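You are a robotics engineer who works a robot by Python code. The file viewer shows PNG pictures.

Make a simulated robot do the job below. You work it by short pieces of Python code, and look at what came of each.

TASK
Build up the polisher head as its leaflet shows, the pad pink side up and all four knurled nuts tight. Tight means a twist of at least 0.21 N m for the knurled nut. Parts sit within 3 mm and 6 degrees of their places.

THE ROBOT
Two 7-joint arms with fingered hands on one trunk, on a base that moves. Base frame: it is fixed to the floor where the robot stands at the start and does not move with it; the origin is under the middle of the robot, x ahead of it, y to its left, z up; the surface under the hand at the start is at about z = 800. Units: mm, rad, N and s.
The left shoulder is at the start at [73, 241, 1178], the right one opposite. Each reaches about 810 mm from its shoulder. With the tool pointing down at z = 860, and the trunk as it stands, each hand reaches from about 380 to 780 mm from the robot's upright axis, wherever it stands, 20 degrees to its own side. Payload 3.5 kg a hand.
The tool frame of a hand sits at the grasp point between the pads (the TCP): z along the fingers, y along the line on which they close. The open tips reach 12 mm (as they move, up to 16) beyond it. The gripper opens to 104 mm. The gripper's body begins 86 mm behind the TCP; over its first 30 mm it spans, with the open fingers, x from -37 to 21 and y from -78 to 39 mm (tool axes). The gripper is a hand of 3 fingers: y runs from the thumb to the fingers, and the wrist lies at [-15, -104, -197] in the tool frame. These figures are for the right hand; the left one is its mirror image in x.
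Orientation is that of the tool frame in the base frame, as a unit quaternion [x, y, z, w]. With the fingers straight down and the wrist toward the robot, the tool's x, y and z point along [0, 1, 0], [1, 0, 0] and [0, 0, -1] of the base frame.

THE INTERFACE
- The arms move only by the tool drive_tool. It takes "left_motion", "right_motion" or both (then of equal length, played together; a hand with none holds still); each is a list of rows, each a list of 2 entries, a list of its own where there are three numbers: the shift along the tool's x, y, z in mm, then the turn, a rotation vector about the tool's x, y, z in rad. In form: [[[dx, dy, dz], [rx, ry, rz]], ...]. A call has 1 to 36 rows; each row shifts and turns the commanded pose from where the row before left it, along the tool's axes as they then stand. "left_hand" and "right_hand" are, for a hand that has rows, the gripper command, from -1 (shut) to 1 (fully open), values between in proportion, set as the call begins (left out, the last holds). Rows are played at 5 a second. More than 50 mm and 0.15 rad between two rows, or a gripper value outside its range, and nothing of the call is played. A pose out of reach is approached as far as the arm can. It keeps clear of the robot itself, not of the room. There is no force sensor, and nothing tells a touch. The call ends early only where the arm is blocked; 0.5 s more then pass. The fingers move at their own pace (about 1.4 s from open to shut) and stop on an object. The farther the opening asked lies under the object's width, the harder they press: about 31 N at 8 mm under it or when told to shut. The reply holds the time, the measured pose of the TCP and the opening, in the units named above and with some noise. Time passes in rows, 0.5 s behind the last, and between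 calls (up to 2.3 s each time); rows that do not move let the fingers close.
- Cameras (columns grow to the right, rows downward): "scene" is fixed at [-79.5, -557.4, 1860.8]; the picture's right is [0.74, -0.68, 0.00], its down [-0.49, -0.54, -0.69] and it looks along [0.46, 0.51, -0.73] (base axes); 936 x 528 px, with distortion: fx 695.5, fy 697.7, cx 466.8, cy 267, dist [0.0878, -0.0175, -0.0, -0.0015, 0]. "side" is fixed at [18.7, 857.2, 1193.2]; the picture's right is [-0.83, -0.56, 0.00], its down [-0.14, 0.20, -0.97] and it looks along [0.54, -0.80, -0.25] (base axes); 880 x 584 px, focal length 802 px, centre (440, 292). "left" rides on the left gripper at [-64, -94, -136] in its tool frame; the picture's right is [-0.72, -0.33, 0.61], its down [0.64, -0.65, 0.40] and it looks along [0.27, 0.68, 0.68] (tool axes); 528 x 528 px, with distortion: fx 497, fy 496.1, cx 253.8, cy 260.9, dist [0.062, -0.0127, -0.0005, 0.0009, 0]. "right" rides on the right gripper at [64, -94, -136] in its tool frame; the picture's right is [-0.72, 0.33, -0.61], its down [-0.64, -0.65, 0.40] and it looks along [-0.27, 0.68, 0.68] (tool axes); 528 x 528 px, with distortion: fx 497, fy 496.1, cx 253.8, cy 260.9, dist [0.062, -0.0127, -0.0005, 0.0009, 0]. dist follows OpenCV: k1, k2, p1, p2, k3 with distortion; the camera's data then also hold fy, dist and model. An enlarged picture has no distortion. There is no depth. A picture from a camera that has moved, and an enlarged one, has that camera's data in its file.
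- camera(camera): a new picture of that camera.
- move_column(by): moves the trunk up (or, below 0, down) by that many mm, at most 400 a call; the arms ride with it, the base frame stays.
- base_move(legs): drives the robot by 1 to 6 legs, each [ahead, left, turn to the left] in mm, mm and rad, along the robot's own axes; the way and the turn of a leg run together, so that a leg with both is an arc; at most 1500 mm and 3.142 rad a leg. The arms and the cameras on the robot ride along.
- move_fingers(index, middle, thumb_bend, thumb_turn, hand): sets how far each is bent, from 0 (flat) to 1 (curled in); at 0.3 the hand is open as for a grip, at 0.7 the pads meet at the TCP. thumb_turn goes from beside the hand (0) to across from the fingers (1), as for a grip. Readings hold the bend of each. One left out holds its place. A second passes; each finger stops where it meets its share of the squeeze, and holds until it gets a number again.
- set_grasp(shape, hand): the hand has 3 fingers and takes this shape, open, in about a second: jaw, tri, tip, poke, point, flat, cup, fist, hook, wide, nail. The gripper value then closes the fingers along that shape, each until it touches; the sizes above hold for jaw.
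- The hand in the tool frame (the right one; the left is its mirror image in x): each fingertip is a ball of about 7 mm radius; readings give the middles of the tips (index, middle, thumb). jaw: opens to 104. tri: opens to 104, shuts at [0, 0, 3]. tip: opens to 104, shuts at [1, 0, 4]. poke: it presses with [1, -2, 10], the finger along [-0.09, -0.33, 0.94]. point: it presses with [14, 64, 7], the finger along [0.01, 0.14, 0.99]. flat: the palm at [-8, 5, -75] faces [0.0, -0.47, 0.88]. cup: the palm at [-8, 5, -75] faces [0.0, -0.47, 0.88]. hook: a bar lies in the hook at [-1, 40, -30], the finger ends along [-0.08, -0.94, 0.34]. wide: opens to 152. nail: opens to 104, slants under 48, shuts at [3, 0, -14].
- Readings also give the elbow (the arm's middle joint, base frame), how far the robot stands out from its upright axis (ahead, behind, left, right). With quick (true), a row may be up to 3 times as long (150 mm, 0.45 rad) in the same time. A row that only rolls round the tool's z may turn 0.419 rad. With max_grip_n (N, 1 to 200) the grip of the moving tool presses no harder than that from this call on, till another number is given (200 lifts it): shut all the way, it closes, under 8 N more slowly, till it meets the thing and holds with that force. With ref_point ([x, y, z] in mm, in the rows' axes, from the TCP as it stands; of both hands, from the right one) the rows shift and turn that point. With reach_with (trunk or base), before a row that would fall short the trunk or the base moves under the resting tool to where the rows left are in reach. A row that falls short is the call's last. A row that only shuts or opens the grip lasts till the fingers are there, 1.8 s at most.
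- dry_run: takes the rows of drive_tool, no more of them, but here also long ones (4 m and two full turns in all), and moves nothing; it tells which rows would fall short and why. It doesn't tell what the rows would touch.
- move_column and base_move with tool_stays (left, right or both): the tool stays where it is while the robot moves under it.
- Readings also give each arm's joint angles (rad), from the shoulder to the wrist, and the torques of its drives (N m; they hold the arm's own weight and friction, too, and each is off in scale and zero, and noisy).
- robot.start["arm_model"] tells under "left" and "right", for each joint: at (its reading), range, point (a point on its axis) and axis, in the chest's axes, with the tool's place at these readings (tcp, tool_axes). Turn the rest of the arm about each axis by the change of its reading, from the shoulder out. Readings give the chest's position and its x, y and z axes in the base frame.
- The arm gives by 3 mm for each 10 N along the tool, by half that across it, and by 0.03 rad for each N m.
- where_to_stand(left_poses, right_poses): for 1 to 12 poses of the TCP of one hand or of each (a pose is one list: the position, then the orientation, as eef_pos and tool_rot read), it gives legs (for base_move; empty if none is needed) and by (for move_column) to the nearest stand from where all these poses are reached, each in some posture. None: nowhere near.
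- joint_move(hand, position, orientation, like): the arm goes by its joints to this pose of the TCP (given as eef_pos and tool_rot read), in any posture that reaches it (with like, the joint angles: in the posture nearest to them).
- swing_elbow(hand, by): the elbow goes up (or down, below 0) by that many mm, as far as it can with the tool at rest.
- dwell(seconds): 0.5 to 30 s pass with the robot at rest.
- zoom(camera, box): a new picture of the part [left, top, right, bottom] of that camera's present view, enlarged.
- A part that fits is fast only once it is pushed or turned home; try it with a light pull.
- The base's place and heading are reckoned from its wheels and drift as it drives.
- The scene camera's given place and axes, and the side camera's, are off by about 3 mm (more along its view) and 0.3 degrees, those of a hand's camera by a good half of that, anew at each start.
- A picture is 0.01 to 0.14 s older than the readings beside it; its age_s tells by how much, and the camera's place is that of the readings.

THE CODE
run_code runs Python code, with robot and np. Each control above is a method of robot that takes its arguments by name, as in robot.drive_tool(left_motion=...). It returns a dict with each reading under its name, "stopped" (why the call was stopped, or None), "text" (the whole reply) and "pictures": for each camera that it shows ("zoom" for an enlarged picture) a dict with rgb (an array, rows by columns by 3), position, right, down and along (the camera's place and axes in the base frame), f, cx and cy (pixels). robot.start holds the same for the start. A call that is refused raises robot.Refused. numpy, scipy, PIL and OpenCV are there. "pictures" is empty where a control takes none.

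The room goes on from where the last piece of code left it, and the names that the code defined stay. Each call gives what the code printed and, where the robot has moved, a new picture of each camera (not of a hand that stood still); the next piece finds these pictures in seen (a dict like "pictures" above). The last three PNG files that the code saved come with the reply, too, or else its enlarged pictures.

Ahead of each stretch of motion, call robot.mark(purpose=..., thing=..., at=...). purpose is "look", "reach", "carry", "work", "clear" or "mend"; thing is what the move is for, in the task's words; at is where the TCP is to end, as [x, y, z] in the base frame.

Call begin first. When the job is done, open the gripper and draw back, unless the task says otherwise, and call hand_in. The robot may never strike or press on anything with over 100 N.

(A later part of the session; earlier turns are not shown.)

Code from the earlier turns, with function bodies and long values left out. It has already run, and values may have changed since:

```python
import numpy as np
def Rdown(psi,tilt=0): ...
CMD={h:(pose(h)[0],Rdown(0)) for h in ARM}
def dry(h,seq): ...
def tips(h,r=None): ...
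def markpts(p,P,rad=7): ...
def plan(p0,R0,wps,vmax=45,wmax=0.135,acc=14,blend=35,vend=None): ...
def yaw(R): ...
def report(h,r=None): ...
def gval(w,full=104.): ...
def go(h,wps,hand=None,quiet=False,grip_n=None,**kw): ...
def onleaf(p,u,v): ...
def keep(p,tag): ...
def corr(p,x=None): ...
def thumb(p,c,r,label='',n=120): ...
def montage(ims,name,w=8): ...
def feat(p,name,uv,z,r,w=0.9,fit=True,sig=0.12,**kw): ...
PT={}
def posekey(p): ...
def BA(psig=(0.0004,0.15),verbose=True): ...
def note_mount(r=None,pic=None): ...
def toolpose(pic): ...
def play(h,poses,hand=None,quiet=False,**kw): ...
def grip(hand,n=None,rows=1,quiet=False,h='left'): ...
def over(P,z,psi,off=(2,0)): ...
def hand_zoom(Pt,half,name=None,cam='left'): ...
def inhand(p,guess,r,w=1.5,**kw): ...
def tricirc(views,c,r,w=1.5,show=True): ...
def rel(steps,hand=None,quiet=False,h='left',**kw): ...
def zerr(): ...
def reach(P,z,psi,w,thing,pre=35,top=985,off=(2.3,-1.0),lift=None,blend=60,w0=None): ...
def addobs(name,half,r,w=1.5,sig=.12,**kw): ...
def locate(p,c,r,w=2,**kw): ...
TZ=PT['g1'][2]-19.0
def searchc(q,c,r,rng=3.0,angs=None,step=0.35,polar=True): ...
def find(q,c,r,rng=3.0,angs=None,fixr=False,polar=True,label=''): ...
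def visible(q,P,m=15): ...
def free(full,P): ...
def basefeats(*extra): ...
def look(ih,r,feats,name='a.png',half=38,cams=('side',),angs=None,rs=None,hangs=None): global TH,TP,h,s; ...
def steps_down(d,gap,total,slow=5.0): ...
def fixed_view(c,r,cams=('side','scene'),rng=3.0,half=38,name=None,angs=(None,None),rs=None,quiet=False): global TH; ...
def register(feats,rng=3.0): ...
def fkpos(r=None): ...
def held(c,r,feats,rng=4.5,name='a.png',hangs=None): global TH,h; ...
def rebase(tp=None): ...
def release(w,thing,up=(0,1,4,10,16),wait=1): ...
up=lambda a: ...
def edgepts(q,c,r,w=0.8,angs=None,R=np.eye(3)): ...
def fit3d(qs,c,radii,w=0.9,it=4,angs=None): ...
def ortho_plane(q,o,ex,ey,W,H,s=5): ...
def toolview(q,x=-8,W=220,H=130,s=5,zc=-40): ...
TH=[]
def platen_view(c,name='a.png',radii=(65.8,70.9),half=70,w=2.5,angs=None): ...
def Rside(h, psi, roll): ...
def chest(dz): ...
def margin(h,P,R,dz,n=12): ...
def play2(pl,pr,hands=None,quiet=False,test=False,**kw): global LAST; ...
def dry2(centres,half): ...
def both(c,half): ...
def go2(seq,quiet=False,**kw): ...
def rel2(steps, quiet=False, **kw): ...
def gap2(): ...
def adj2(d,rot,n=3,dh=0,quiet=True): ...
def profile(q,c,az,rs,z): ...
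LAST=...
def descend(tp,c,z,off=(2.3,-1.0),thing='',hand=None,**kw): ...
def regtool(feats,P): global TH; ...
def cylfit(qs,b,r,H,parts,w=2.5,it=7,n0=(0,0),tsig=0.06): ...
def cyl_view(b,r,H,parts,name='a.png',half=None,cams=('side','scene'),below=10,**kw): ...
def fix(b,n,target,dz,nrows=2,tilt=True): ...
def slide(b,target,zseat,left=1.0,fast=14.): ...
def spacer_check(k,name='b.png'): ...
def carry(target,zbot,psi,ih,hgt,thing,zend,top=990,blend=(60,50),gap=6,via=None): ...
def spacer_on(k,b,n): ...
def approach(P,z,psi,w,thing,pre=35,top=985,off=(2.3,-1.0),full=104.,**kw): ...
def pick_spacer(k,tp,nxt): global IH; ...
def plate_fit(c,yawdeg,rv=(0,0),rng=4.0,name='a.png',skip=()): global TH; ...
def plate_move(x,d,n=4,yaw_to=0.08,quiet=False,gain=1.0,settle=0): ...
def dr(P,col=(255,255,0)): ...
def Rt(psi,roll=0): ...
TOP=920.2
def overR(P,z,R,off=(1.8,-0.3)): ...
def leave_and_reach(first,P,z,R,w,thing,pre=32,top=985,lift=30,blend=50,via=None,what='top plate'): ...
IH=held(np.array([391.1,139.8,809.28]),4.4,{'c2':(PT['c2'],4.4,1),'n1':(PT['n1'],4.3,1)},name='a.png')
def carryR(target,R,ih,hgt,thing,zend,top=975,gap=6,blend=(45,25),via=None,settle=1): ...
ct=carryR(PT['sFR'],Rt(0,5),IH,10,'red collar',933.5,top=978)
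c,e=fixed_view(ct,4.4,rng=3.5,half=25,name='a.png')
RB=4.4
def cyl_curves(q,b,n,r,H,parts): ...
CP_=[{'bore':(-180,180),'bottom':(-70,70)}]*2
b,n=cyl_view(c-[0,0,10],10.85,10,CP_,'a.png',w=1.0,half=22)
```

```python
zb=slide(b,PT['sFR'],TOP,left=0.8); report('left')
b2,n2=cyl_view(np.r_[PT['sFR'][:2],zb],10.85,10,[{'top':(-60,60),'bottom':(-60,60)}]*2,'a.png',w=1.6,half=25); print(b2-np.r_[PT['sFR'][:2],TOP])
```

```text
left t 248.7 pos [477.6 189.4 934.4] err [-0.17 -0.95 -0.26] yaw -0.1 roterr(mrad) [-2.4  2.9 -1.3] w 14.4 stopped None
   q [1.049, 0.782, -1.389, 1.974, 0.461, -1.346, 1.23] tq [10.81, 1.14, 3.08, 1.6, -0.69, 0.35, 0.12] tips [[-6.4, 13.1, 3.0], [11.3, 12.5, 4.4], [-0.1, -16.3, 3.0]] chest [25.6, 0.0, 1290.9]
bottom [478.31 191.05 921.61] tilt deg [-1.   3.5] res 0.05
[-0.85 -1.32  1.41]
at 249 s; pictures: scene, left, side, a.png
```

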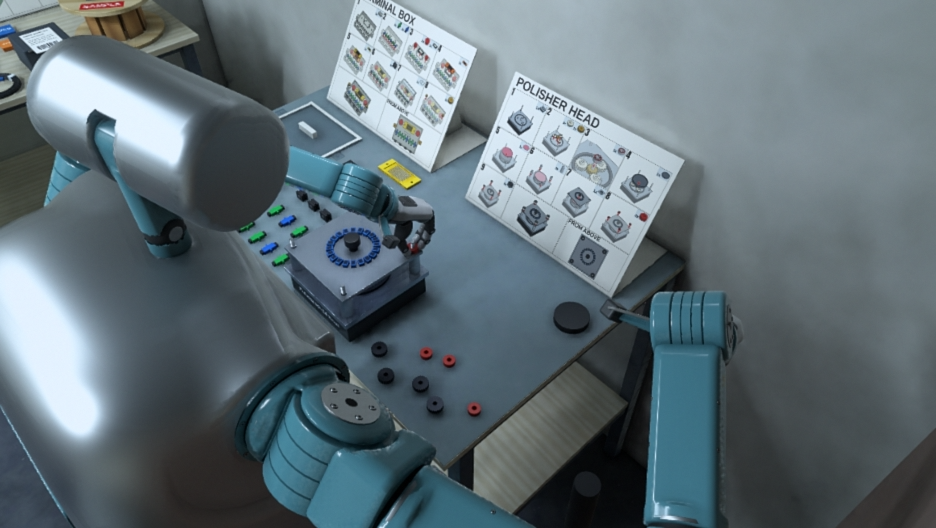

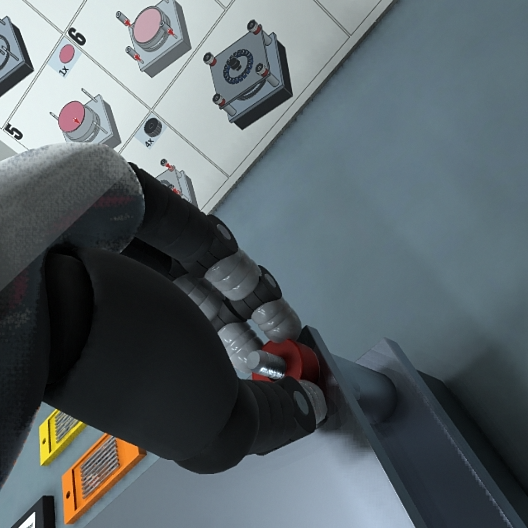

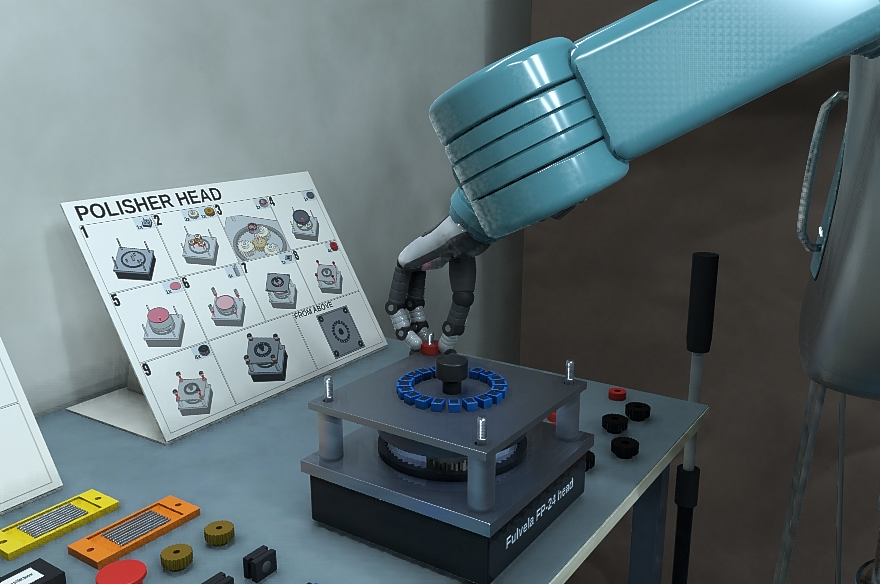

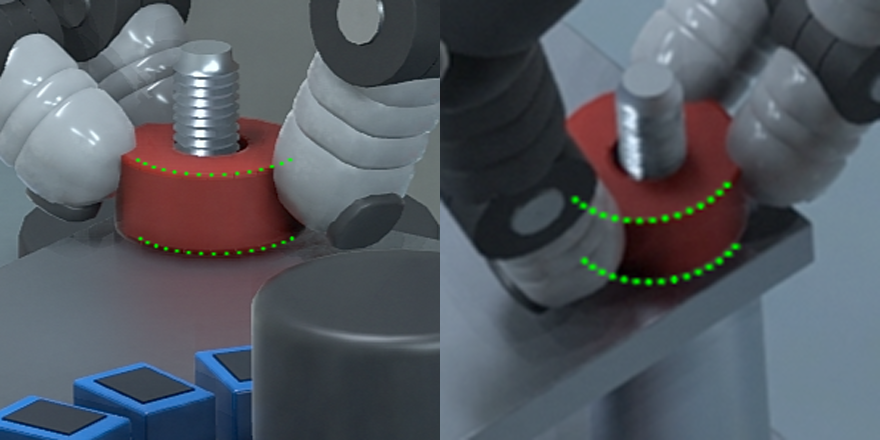

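```python
def reachR(P,z,R,w,thing,wps,pre=30):
    q=overR(P,z,R); wps=wps+[(q+[0,0,pre],R)]
    d=dry('left',[x[:2] for x in wps]+[(q,R)])
    if 'short' in d['text']: print(d['text']); raise RuntimeError('short')
    robot.mark(purpose='reach',thing=thing,at=q.tolist()); go('left',wps,hand=gval(w),vend=7)
release(32,'red collar',up=(0.5,3,8,11,10),wait=1)
assert LAST['stopped'] is None
zg=TZ+12.6; R=Rdown(0); p=CMD['left'][0]; q=overR(PT['c2'],zg,R)
reachR(PT['c2'],zg,R,34,'red collar',[((p[0]-35,p[1]-60,975),R,30),((q[0],q[1],900),R,40)])
tp=regtool({'c2':(PT['c2'],4.4,1),'c3':(PT['c3'],4.4,1)},PT['c2']); print(tp,tp-CMD['left'][0]); montage(TH,'a.png',4)
b2,n2=cyl_view(np.r_[PT['sFR'][:2],TOP],10.85,10,[{'top':(-150,150),'bottom':(-70,70),'side':(2,8)}]*2,'b.png',w=1.2,half=25); print(b2-np.r_[PT['sFR'][:2],TOP])
```

```text
left t 253.8 pos [394.1  58.4 841.6] err [ 0.13 -0.88 -0.2 ] yaw -0.2 roterr(mrad) [ 1.4  4.2 -4.2] w 31.6 stopped None
   q [0.843, 0.45, -1.569, 1.887, 0.133, -1.438, 1.548] tq [9.13, -0.06, 1.95, 2.7, -0.74, 0.26, 0.08] tips [[-5.9, 23.6, 3.2], [11.6, 23.6, 4.0], [0.0, -24.9, 3.2]] chest [24.8, 0.6, 1290.4]
register [0.17 0.37 0.15] [('c2', 0.01, 0.07), ('c3', 0.05, 0.07)]
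[394.01  59.16 841.88] [ 0.04 -0.12  0.08]
bottom [479.4  192.89 919.97] tilt deg [-2.  -0.9] res 0.07
[ 0.24  0.51 -0.23]
at 254 s; pictures: scene, left, side, a.png, b.png
```

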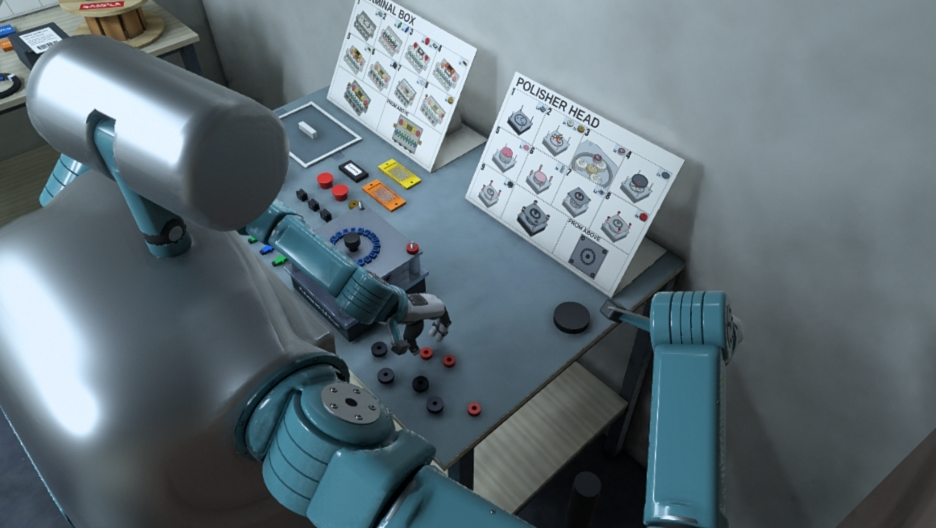

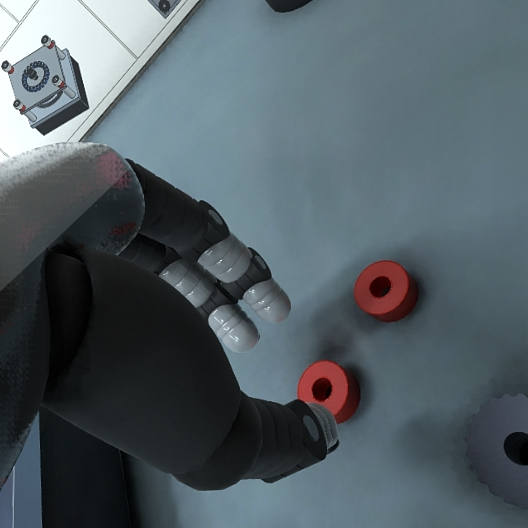

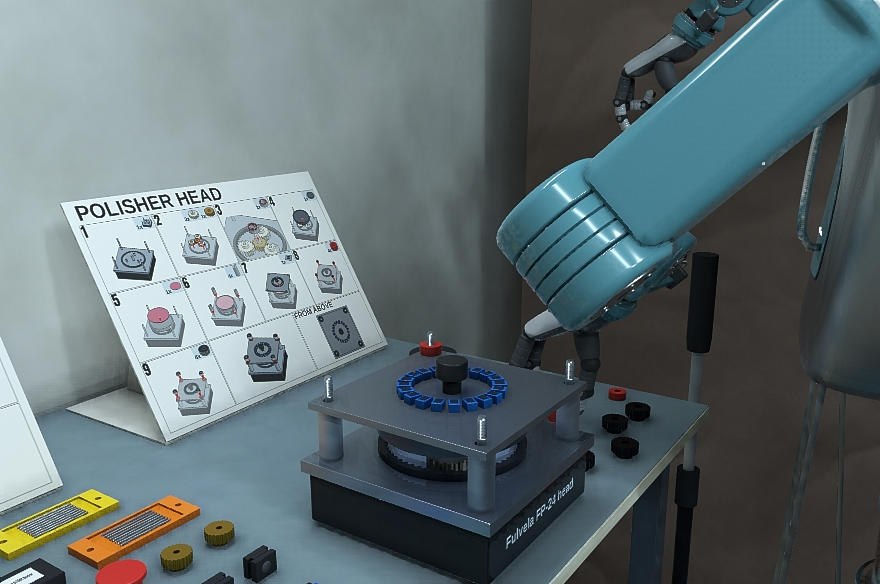

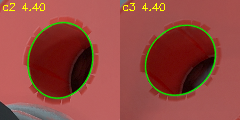

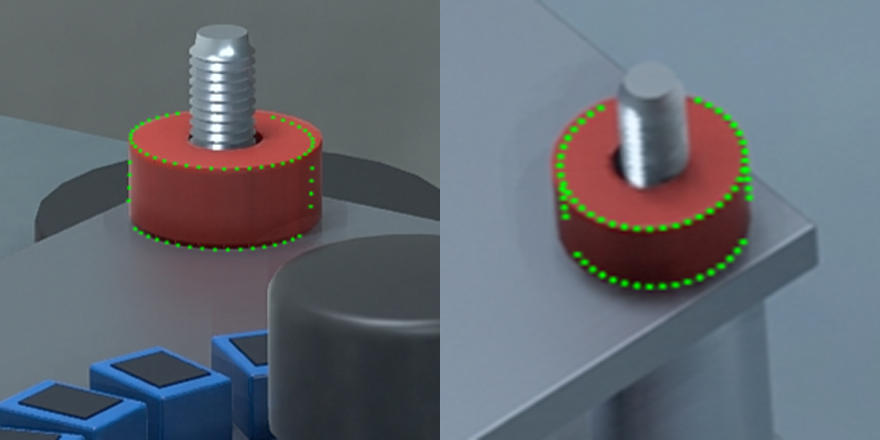

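```python
RC=11.45
def pick(tp,c,z,thing,force,feats,r=4.4,rows=4,wok=(10,19)):
    descend(tp,c,z,off=(1.8,-0.3),thing=thing); assert LAST['stopped'] is None
    grip(-1,force,rows=rows); cmd=CMD['left']
    ih=held(np.array(c),r,feats,name='c.png'); CMD['left']=cmd
    assert wok[0]<LAST['left_gripper_width']<wok[1] and abs(ih[0]-1.8)<3.5 and abs(ih[1])<3.5, 'odd grip'
    return ih
IH=pick(tp,PT['c2'],zg,'red collar',8,{'c3':(PT['c3'],4.4,1)})
assert IH[2]<4.2
ct=carryR(PT['sFL'],Rdown(0),IH,10,'red collar',933.5,top=985,blend=(60,40))
c,e=fixed_view(ct,4.4,rng=4,half=25,name='b.png'); b,n=cyl_view(c-[0,0,10],RC,10,CP_,'a.png',w=1.0,half=22); print(b-PT['sFL'], b+n*10-c)
```

```text
descend by [ -0.04   0.12 -30.08]
left t 256.4 pos [394.2  57.6 812.6] err [ 0.23 -1.68  0.8 ] yaw -0.2 roterr(mrad) [ 1.4  4.2 -4.2] w 17.7 stopped None
   q [0.799, 0.428, -1.585, 1.792, 0.082, -1.365, 1.562] tq [8.89, -0.54, 1.81, 2.29, -0.63, 0.2, 0.09] tips [[-5.7, 11.7, 4.2], [10.8, 14.7, 3.2], [0.0, -18.9, 3.0]] chest [24.9, 0.6, 1290.4]
register [0.52 1.51 0.69] [('c3', 0.14, 0.06)]
held [392.55  61.97 809.28] 4.48 0.04 tool [393.13  58.12 812.5 ] err [-0.84 -1.15  0.7 ] inhand [ 3.84 -0.58  3.23]
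left t 260.0 pos [480.  347.6 963.7] err [ 0.6  -0.83  1.11] yaw -0.2 roterr(mrad) [ 1.4  4.2 -4.2] w 13.9 stopped None
   q [0.993, 1.234, -1.241, 1.939, 0.77, -0.923, 0.909] tq [8.58, 3.69, 3.37, 0.84, -0.43, 0.48, 0.11] tips [[-6.0, 11.0, 3.9], [11.0, 13.9, 4.0], [1.2, -15.5, 3.4]] chest [24.8, 0.6, 1290.7]
part [479.24 352.14 959.59] res [0.05 0.05]
bottom [479.08 351.92 949.61] tilt deg [0.8 1.5] res 0.04
[ 0.25 -0.36  6.26] [-0.02  0.03  0.02]
at 260 s; pictures: scene, left, side, c.png, b.png, a.png
```

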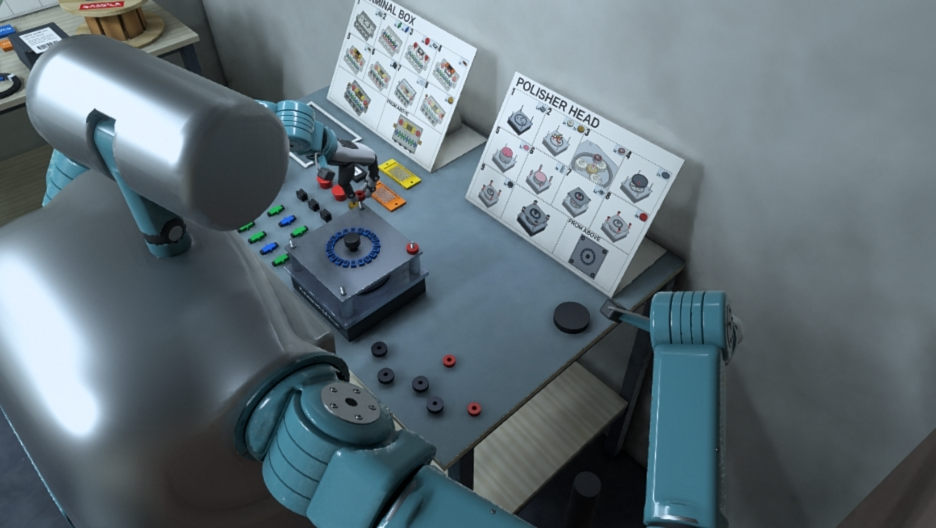

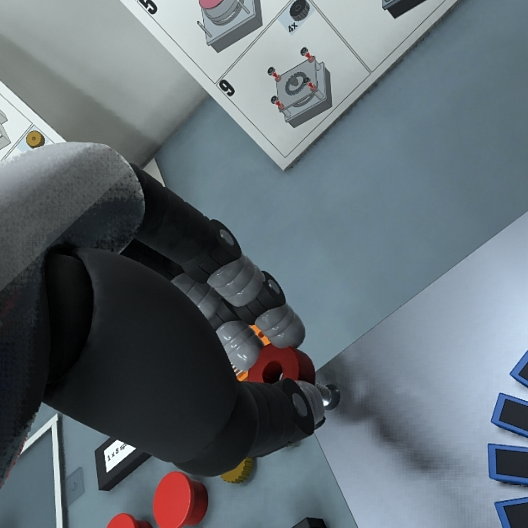

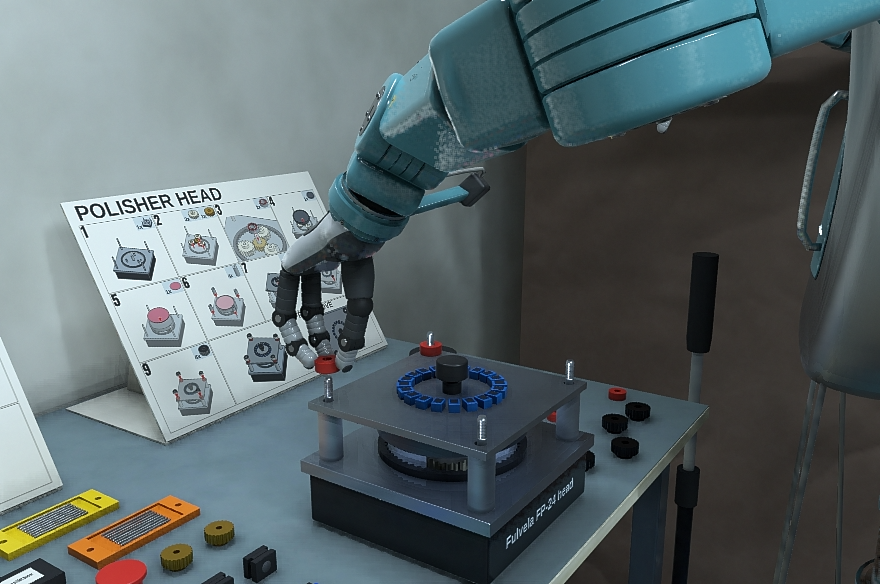

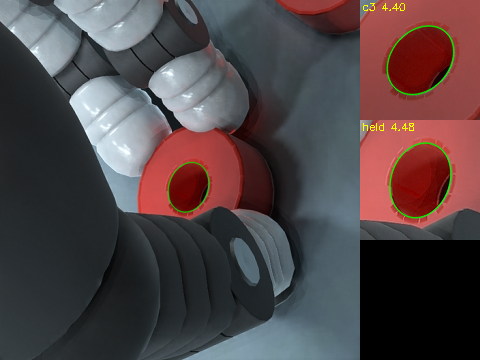

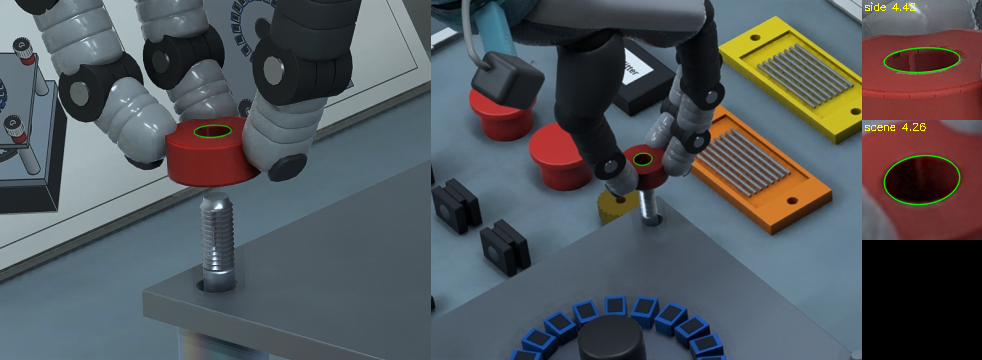

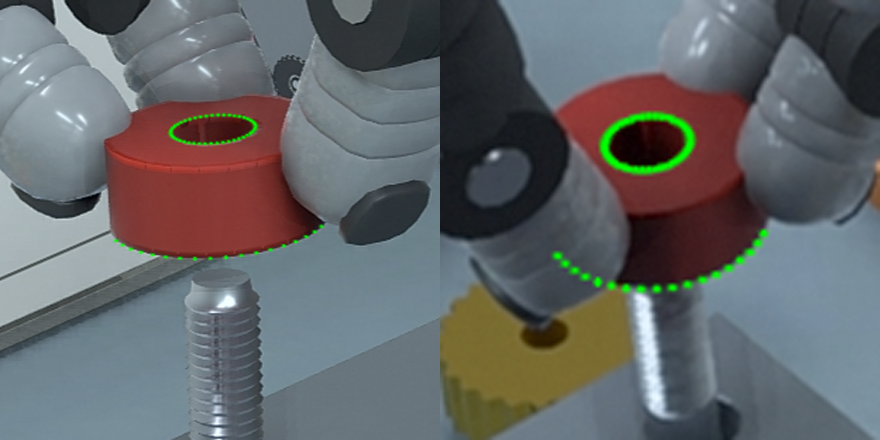

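```python
ONP=[{'top':(-60,60),'bottom':(-60,60)}]*2
def seat(b,S,left=0.6):
    zb=slide(b,S,TOP,left=left); report('left')
    b2,n2=cyl_view(np.r_[S[:2],zb],RC,10,ONP,'c.png',w=1.6,half=25); d=b2-np.r_[S[:2],TOP]; print('rest',d)
    assert LAST['stopped'] is None and np.linalg.norm(d[:2])<2 and d[2]<2.5 and LAST['left_gripper_width']>10, 'not on'
seat(b,PT['sFL'])
release(32,'red collar',up=(0.5,3,9,14,14),wait=1)
R=Rdown(-35); p=CMD['left'][0]; q=overR(PT['c3'],zg,R)
reachR(PT['c3'],zg,R,34,'red collar',[((p[0]-10,p[1]-50,990),Rdown(-5),30),((430,130,990),Rdown(-25),50),((q[0],q[1],900),R,40)])
tp=regtool({'c3':(PT['c3'],4.4,1)},PT['c3']); print(tp,tp-CMD['left'][0]); montage(TH,'a.png',4)
b2,n2=cyl_view(np.r_[PT['sFL'][:2],TOP],RC,10,[{'top':(-150,150),'bottom':(-70,70),'side':(2,8)}]*2,'b.png',w=1.2,half=25); print(b2-np.r_[PT['sFL'][:2],TOP])
```

```text
left t 261.9 pos [479.  348.3 933. ] err [-0.14 -0.49 -0.77] yaw -0.2 roterr(mrad) [ 1.4  4.2 -4.2] w 14.3 stopped None
   q [0.935, 1.206, -1.257, 1.892, 0.702, -0.867, 0.939] tq [8.89, 4.34, 3.48, 0.81, -0.31, 0.56, 0.07] tips [[-6.0, 11.0, 3.9], [11.0, 13.9, 4.0], [1.1, -15.9, 3.1]] chest [24.8, 0.7, 1290.7]
code77:15: RuntimeWarning: invalid value encountered in sqrt
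  x=np.r_[b,n0]; nof=lambda x:np.r_[x[3:5],np.sqrt(1-x[3]**2-x[4]**2)]
bottom [478.58 353.03 920.33] tilt deg [-0.8  0.9] res 0.05
rest [-0.24  0.75  0.13]
left t 267.6 pos [413.   18.7 841.6] err [ 0.27  0.95 -0.2 ] yaw -35.1 roterr(mrad) [ 3.5  1.8 -2.2] w 34.1 stopped None
   q [0.888, 0.464, -1.517, 1.768, 0.351, -0.983, 0.911] tq [10.11, -0.52, 2.73, 2.72, -0.44, 0.47, 0.13] tips [[-5.4, 23.6, 4.3], [11.0, 23.6, 3.6], [1.1, -25.5, 3.8]] chest [25.0, 0.6, 1289.9]
register [1.13 0.58 0.75] [('c3', 0.16, 0.09)]
[412.85  17.55 842.47] [ 0.12 -0.2   0.67]
bottom [478.25 352.87 920.28] tilt deg [0.3 0.3] res 0.04
[-0.57  0.6   0.08]
at 268 s; pictures: scene, left, side, c.png, a.png, b.png
```

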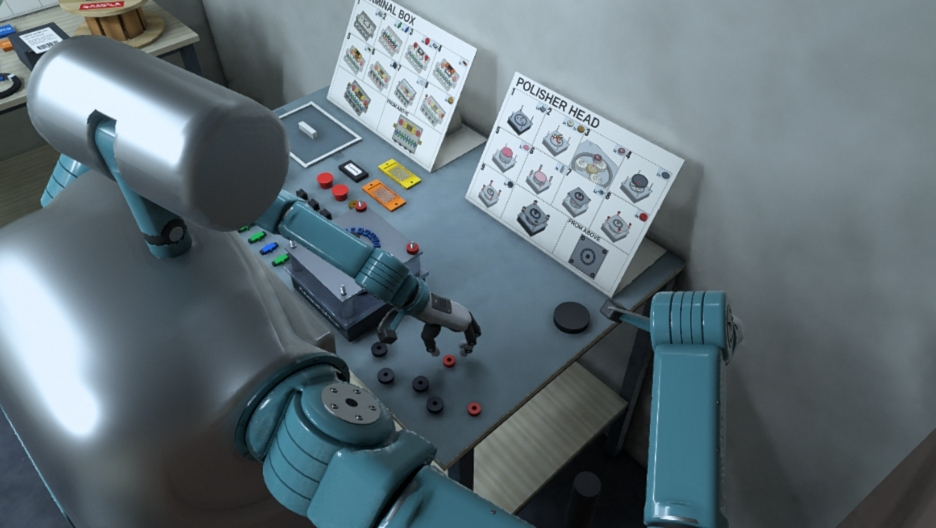

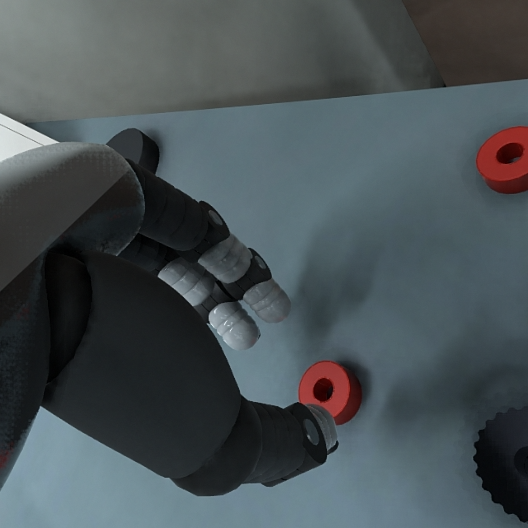

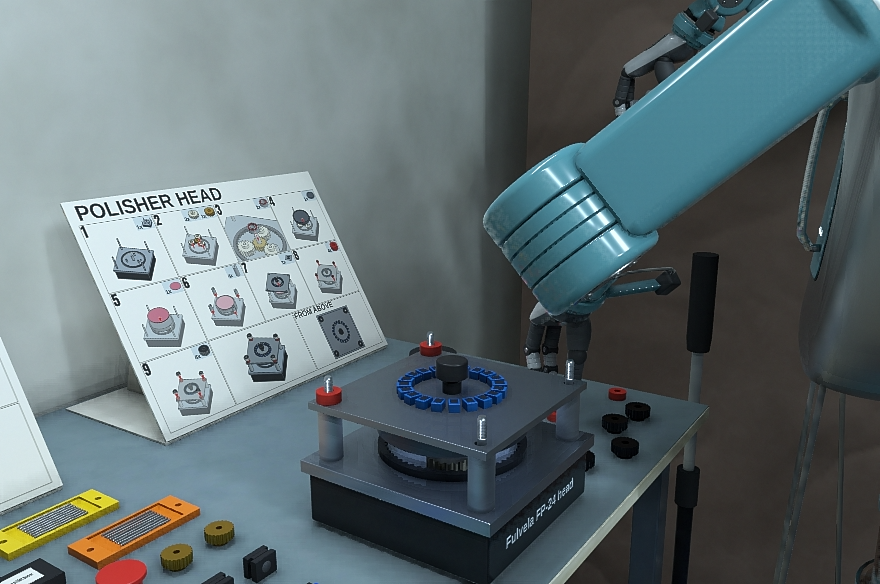

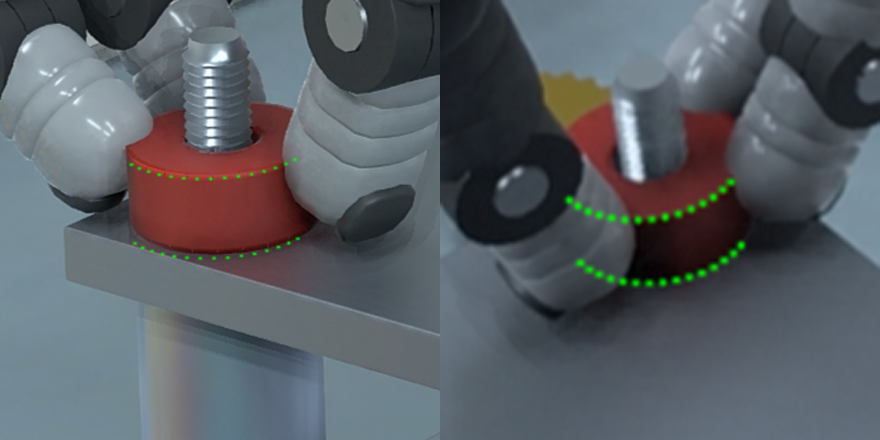

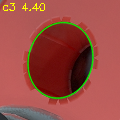

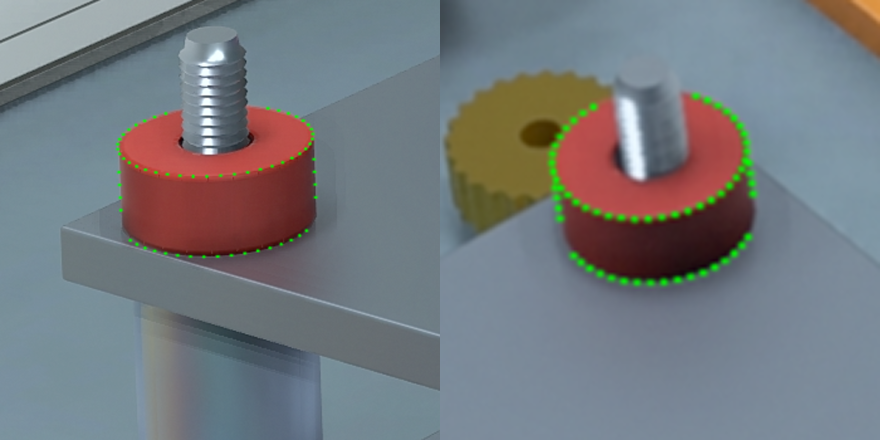

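```python
IH=pick(tp,PT['c3'],zg,'red collar',8,{'c4':(PT['c4'],4.4,1)})
assert IH[2]<4.2
ct=carryR(PT['sNL'],Rdown(-35),IH,10,'red collar',933.5,top=980,blend=(60,40),via=[((390,230,982),Rdown(-38),70)])
c,e=fixed_view(ct,4.4,rng=4,half=25,name='b.png'); b,n=cyl_view(c-[0,0,10],RC,10,CP_,'a.png',w=1.0,half=22); print(b-PT['sNL'], b+n*10-c)
```

```text
descend by [ -0.12   0.2  -30.67]
left t 270.1 pos [412.5  17.5 813.1] err [-0.23 -0.25  1.3 ] yaw -35.1 roterr(mrad) [ 3.5  1.8 -2.2] w 15.5 stopped None
   q [0.84, 0.44, -1.524, 1.677, 0.305, -0.911, 0.909] tq [9.55, -0.04, 1.88, 2.0, -0.31, 0.48, 0.11] tips [[-5.8, 12.9, 3.7], [11.4, 13.1, 4.2], [-0.4, -18.1, 2.6]] chest [24.9, 0.6, 1289.9]
register [1.5  0.82 0.2 ] [('c4', 0.17, 0.09)]
held [413.56  20.57 809.28] 4.47 0.03 tool [412.95  18.61 813.09] err [0.21 0.85 1.29] inhand [ 1.95 -0.61  3.81]
left t 274.1 pos [320.4 350.1 963. ] err [ 2.28  0.   -0.17] yaw -35.1 roterr(mrad) [-1.   6.2 -1.3] w 12.9 stopped None
   q [0.922, 1.717, -1.44, 2.265, 1.22, -0.426, 0.049] tq [3.33, 5.0, 2.3, 0.59, 0.04, 0.65, 0.15] tips [[-5.8, 12.9, 3.7], [11.4, 13.1, 4.2], [0.1, -16.9, 3.8]] chest [25.1, 1.1, 1289.3]
part [322.04 351.65 960.1 ] res [1.55 1.55]
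bottom [320.62 350.26 949.48] tilt deg [0.2 4.5] res 0.07
[ 1.88 -1.78  6.12] [-1.38 -0.6  -0.65]
at 274 s; pictures: scene, left, side, c.png, b.png, a.png
```

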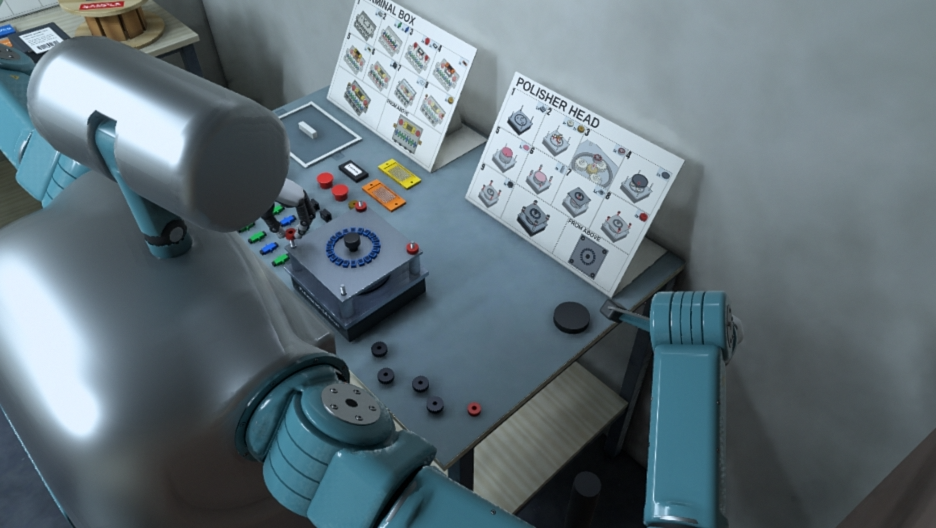

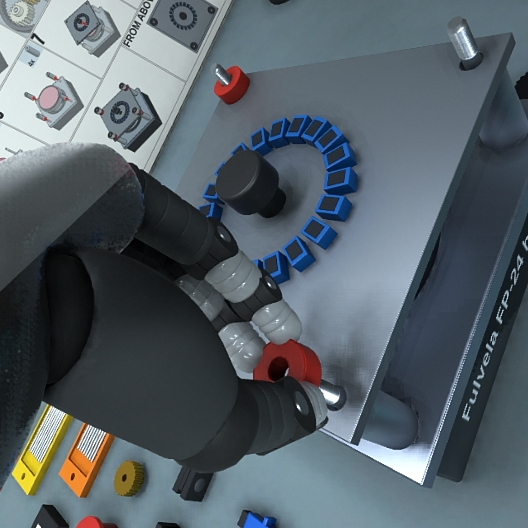

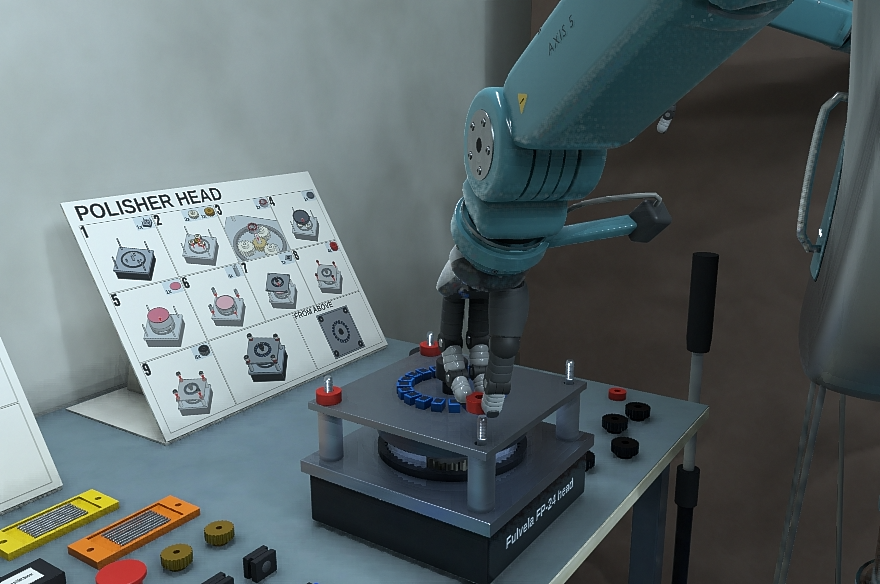

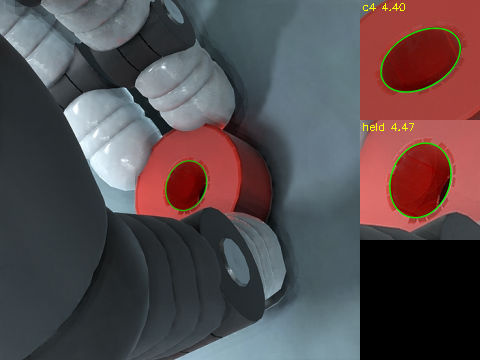

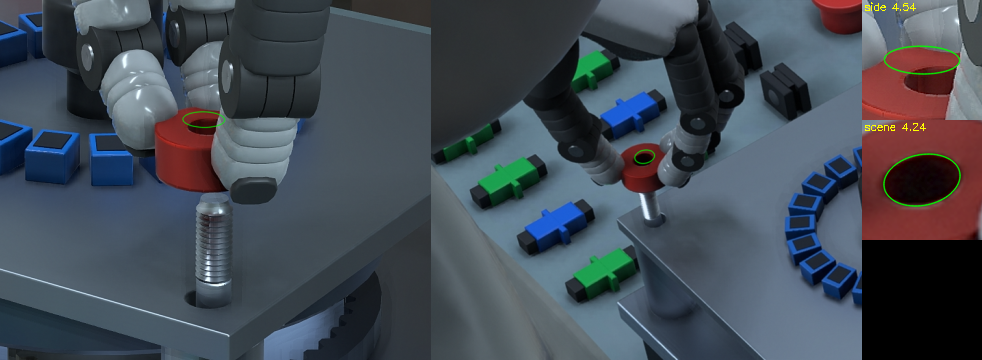

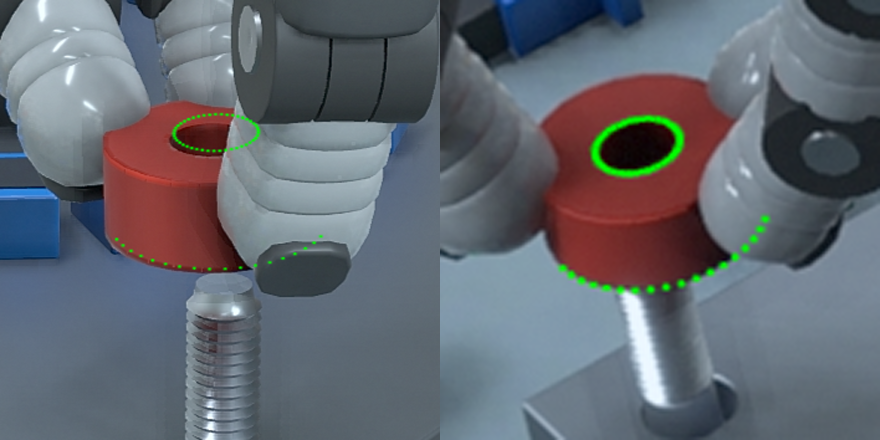

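```python
b,n=cyl_view(np.array([320.9,350.8,948.8]),RC,10,[{'bore':(-175,5),'bottom':(-85,-5),'top':(-85,-5)},{'bore':(-180,180),'bottom':(-70,30),'top':(-40,30)}],'a.png',w=1.2,half=22); print(b-PT['sNL'])
```

```text
bottom [320.73 351.34 948.83] tilt deg [0.9 1.6] res 0.04
[ 1.99 -0.7   5.47]
at 274 s; pictures: a.png
```

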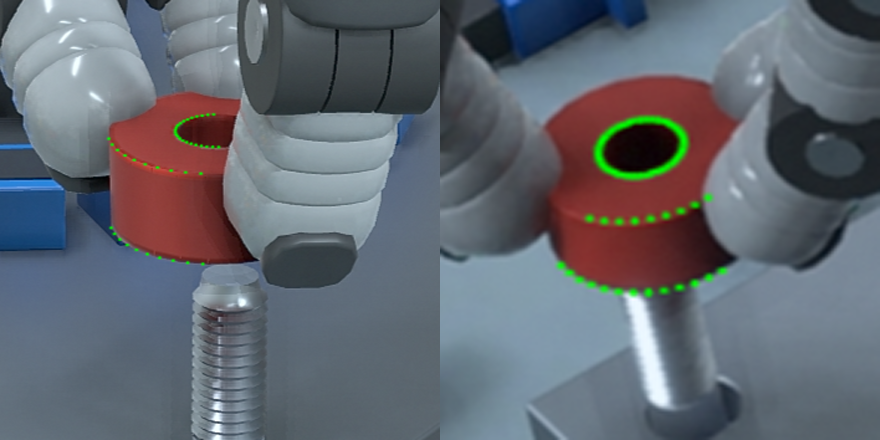

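```python
ONP=[{'top':(-85,-5),'bottom':(-85,-5)},{'top':(-40,30),'bottom':(-60,30)}]
seat(b,PT['sNL'])
release(32,'red collar',up=(0.5,3,9,14,14),wait=1)
R=Rdown(-60); p=CMD['left'][0]; q=overR(PT['c4'],zg,R)
reachR(PT['c4'],zg,R,34,'red collar',[((p[0]+25,p[1]-45,988),Rdown(-40),30),((385,100,988),Rdown(-55),60),((q[0],q[1],905),R,50)])
tp=regtool({'c4':(PT['c4'],4.4,1)},PT['c4']); print(tp,tp-CMD['left'][0]); montage(TH,'a.png',4)
FULLP=[{'top':(-150,150),'bottom':(-70,70),'side':(2,8)}]*2
b2,n2=cyl_view(np.r_[PT['sNL'][:2],TOP],RC,10,FULLP,'b.png',w=1.2,half=25); print(b2-np.r_[PT['sNL'][:2],TOP])
```

```text
left t 276.0 pos [317.1 349.7 935.7] err [ 0.96 -1.1   0.55] yaw -35.1 roterr(mrad) [-1.   6.2 -1.3] w 12.8 stopped None
   q [0.887, 1.676, -1.494, 2.224, 1.094, -0.36, 0.124] tq [2.33, 5.46, 1.31, 1.06, 0.16, 0.24, 0.12] tips [[-5.8, 12.9, 3.7], [11.4, 13.1, 4.2], [1.3, -16.0, 3.1]] chest [25.4, 1.1, 1289.3]
bottom [318.24 352.47 922.23] tilt deg [-1.9 -1.1] res 0.07
rest [-0.51  0.42  2.03]
left t 282.1 pos [375.8 -89.  840.3] err [-0.29 -1.59 -1.5 ] yaw -60.1 roterr(mrad) [ 0.   0.  -1.6] w 33.0 stopped None
   q [0.902, 0.213, -1.539, 1.581, 0.567, -0.862, 0.469] tq [10.33, -1.95, 2.58, 2.85, -0.2, 0.62, 0.14] tips [[-6.2, 23.8, 4.1], [10.7, 24.3, 3.5], [0.1, -24.8, 2.6]] chest [25.2, -0.3, 1290.9]
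register [1.8  0.47 0.97] [('c4', 0.22, 0.08)]
[376.21 -88.05 841.72] [ 0.12 -0.63 -0.08]
bottom [318.24 351.99 920.2 ] tilt deg [0.6 0.5] res 0.1
[-0.5  -0.06 -0.  ]
at 282 s; pictures: scene, left, side, c.png, a.png, b.png
```

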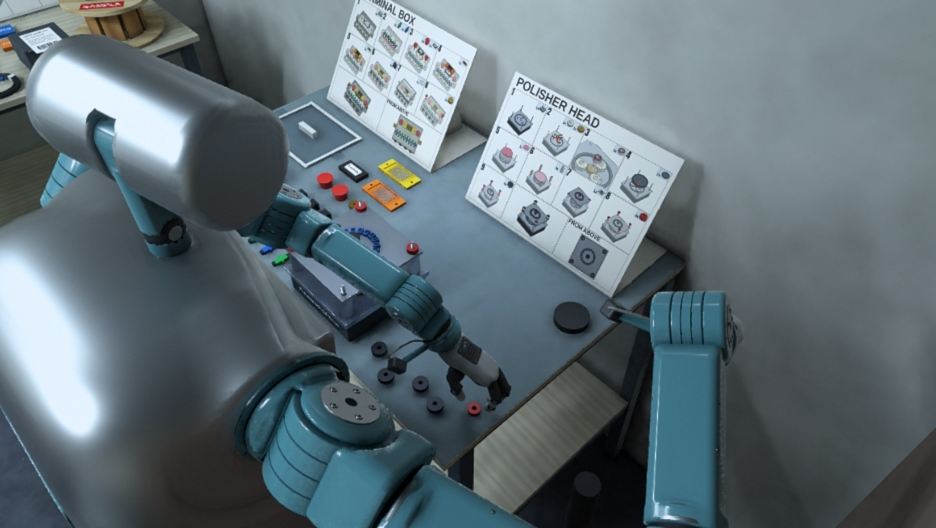

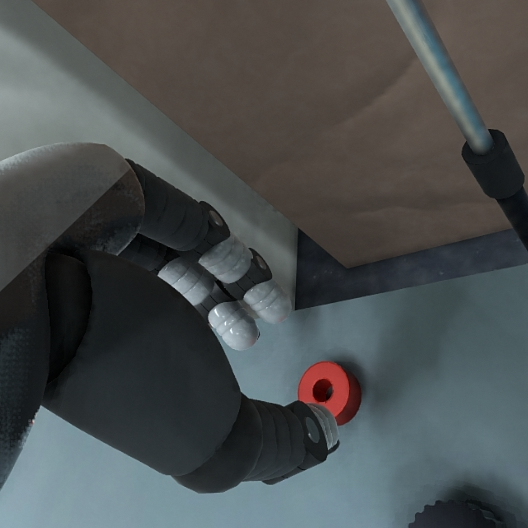

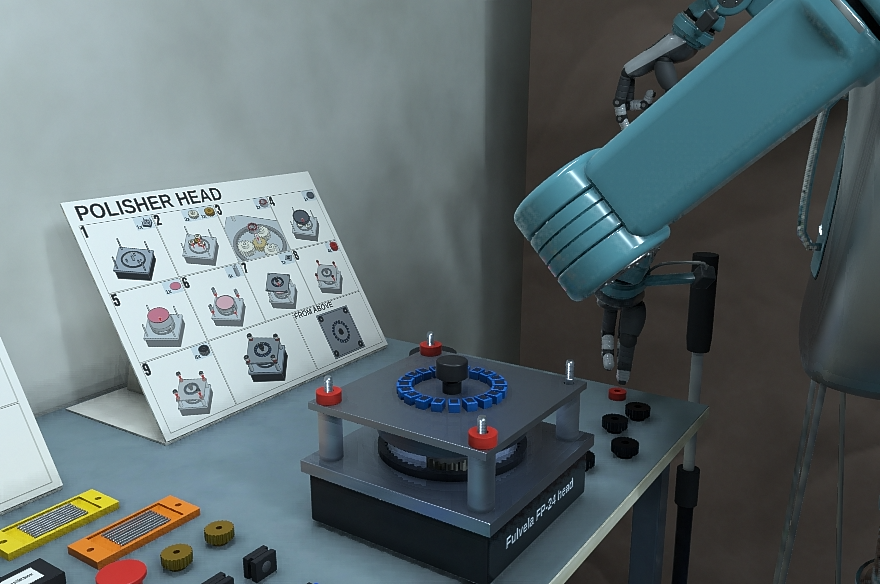

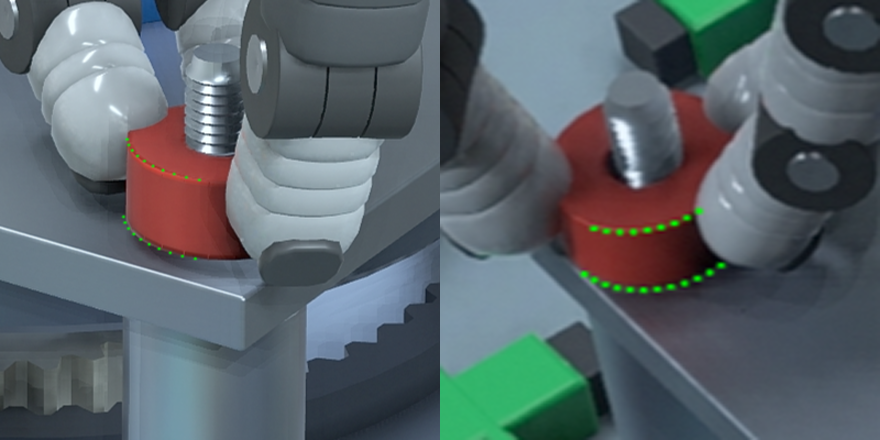

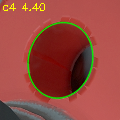

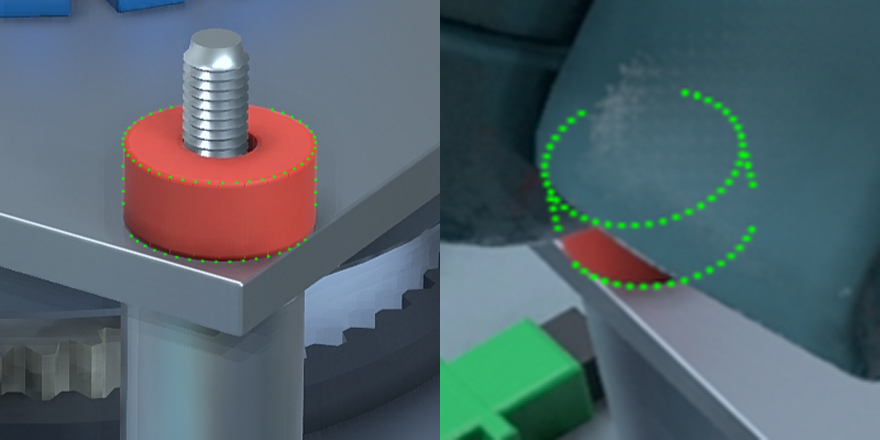

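```python
IH=pick(tp,PT['c4'],zg-0.3,'red collar',8,{'n4':(PT['n4'],4.3,1)})
assert IH[2]<4.4
ct=carryR(PT['sNR'],Rdown(-66),IH,10,'red collar',933.5,top=975,blend=(70,30))
hand_zoom(ct-[0,0,8],30,'a.png','scene'); hand_zoom(ct-[0,0,8],30,'b.png','side'); hand_zoom(ct-[0,0,8],30,'c.png','left')
```

```text
descend by [ -0.12   0.63 -30.22]
left t 284.5 pos [375.4 -87.4 812.2] err [-0.69  0.01  0.7 ] yaw -60.1 roterr(mrad) [ 0.   0.  -1.6] w 13.6 stopped None
   q [0.862, 0.194, -1.553, 1.491, 0.545, -0.787, 0.443] tq [9.11, -1.36, 1.47, 2.0, 0.01, 0.34, 0.06] tips [[-5.9, 12.6, 3.9], [10.9, 11.4, 3.5], [-0.3, -18.4, 2.9]] chest [24.8, -0.1, 1290.9]
code34:8: RuntimeWarning: Mean of empty slice.
  sc=np.linalg.norm(D.mean(1),axis=1)+0.5*np.linalg.norm(D,axis=2).mean(1) if polar else np.linalg.norm(D,axis=2).mean(1)
numpy/_core/_methods.py:136: RuntimeWarning: invalid value encountered in divide
  ret = um.true_divide(
numpy/_core/fromnumeric.py:3860: RuntimeWarning: Mean of empty slice.
  return _methods._mean(a, axis=axis, dtype=dtype,
numpy/_core/_methods.py:144: RuntimeWarning: invalid value encountered in scalar divide
  ret = ret.dtype.type(ret / rcount)
Traceback (most recent call last):
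  File "code111", line 1, in <module>
    IH=pick(tp,PT['c4'],zg-0.3,'red collar',8,{'n4':(PT['n4'],4.3,1)})
  File "code106", line 5, in pick
    ih=held(np.array(c),r,feats,name='c.png'); CMD['left']=cmd
  File "code38", line 10, in held
    TH=[]; t=register(feats); h=hand_zoom(c,32); tp,R=toolpose(h); q=corr(h); q['position']=q['position']+t; tp=tp+t
             ~~~~~~~~^^^^^^^
  File "code37", line 15, in register
    rows.append(np.eye(3)/1.2); rhs.append(np.zeros(3)); t=np.linalg.lstsq(np.vstack(rows),np.concatenate(rhs),rcond=None)[0]
                                                           ~~~~~~~~~~~~~~~^^^^^^^^^^^^^^^^^^^^^^^^^^^^^^^^^^^^^^^^^^^^^^^^
numpy.linalg.LinAlgError: SVD did not converge in Linear Least Squares
at 284 s; pictures: scene, left, side, 978_zoom.png
```

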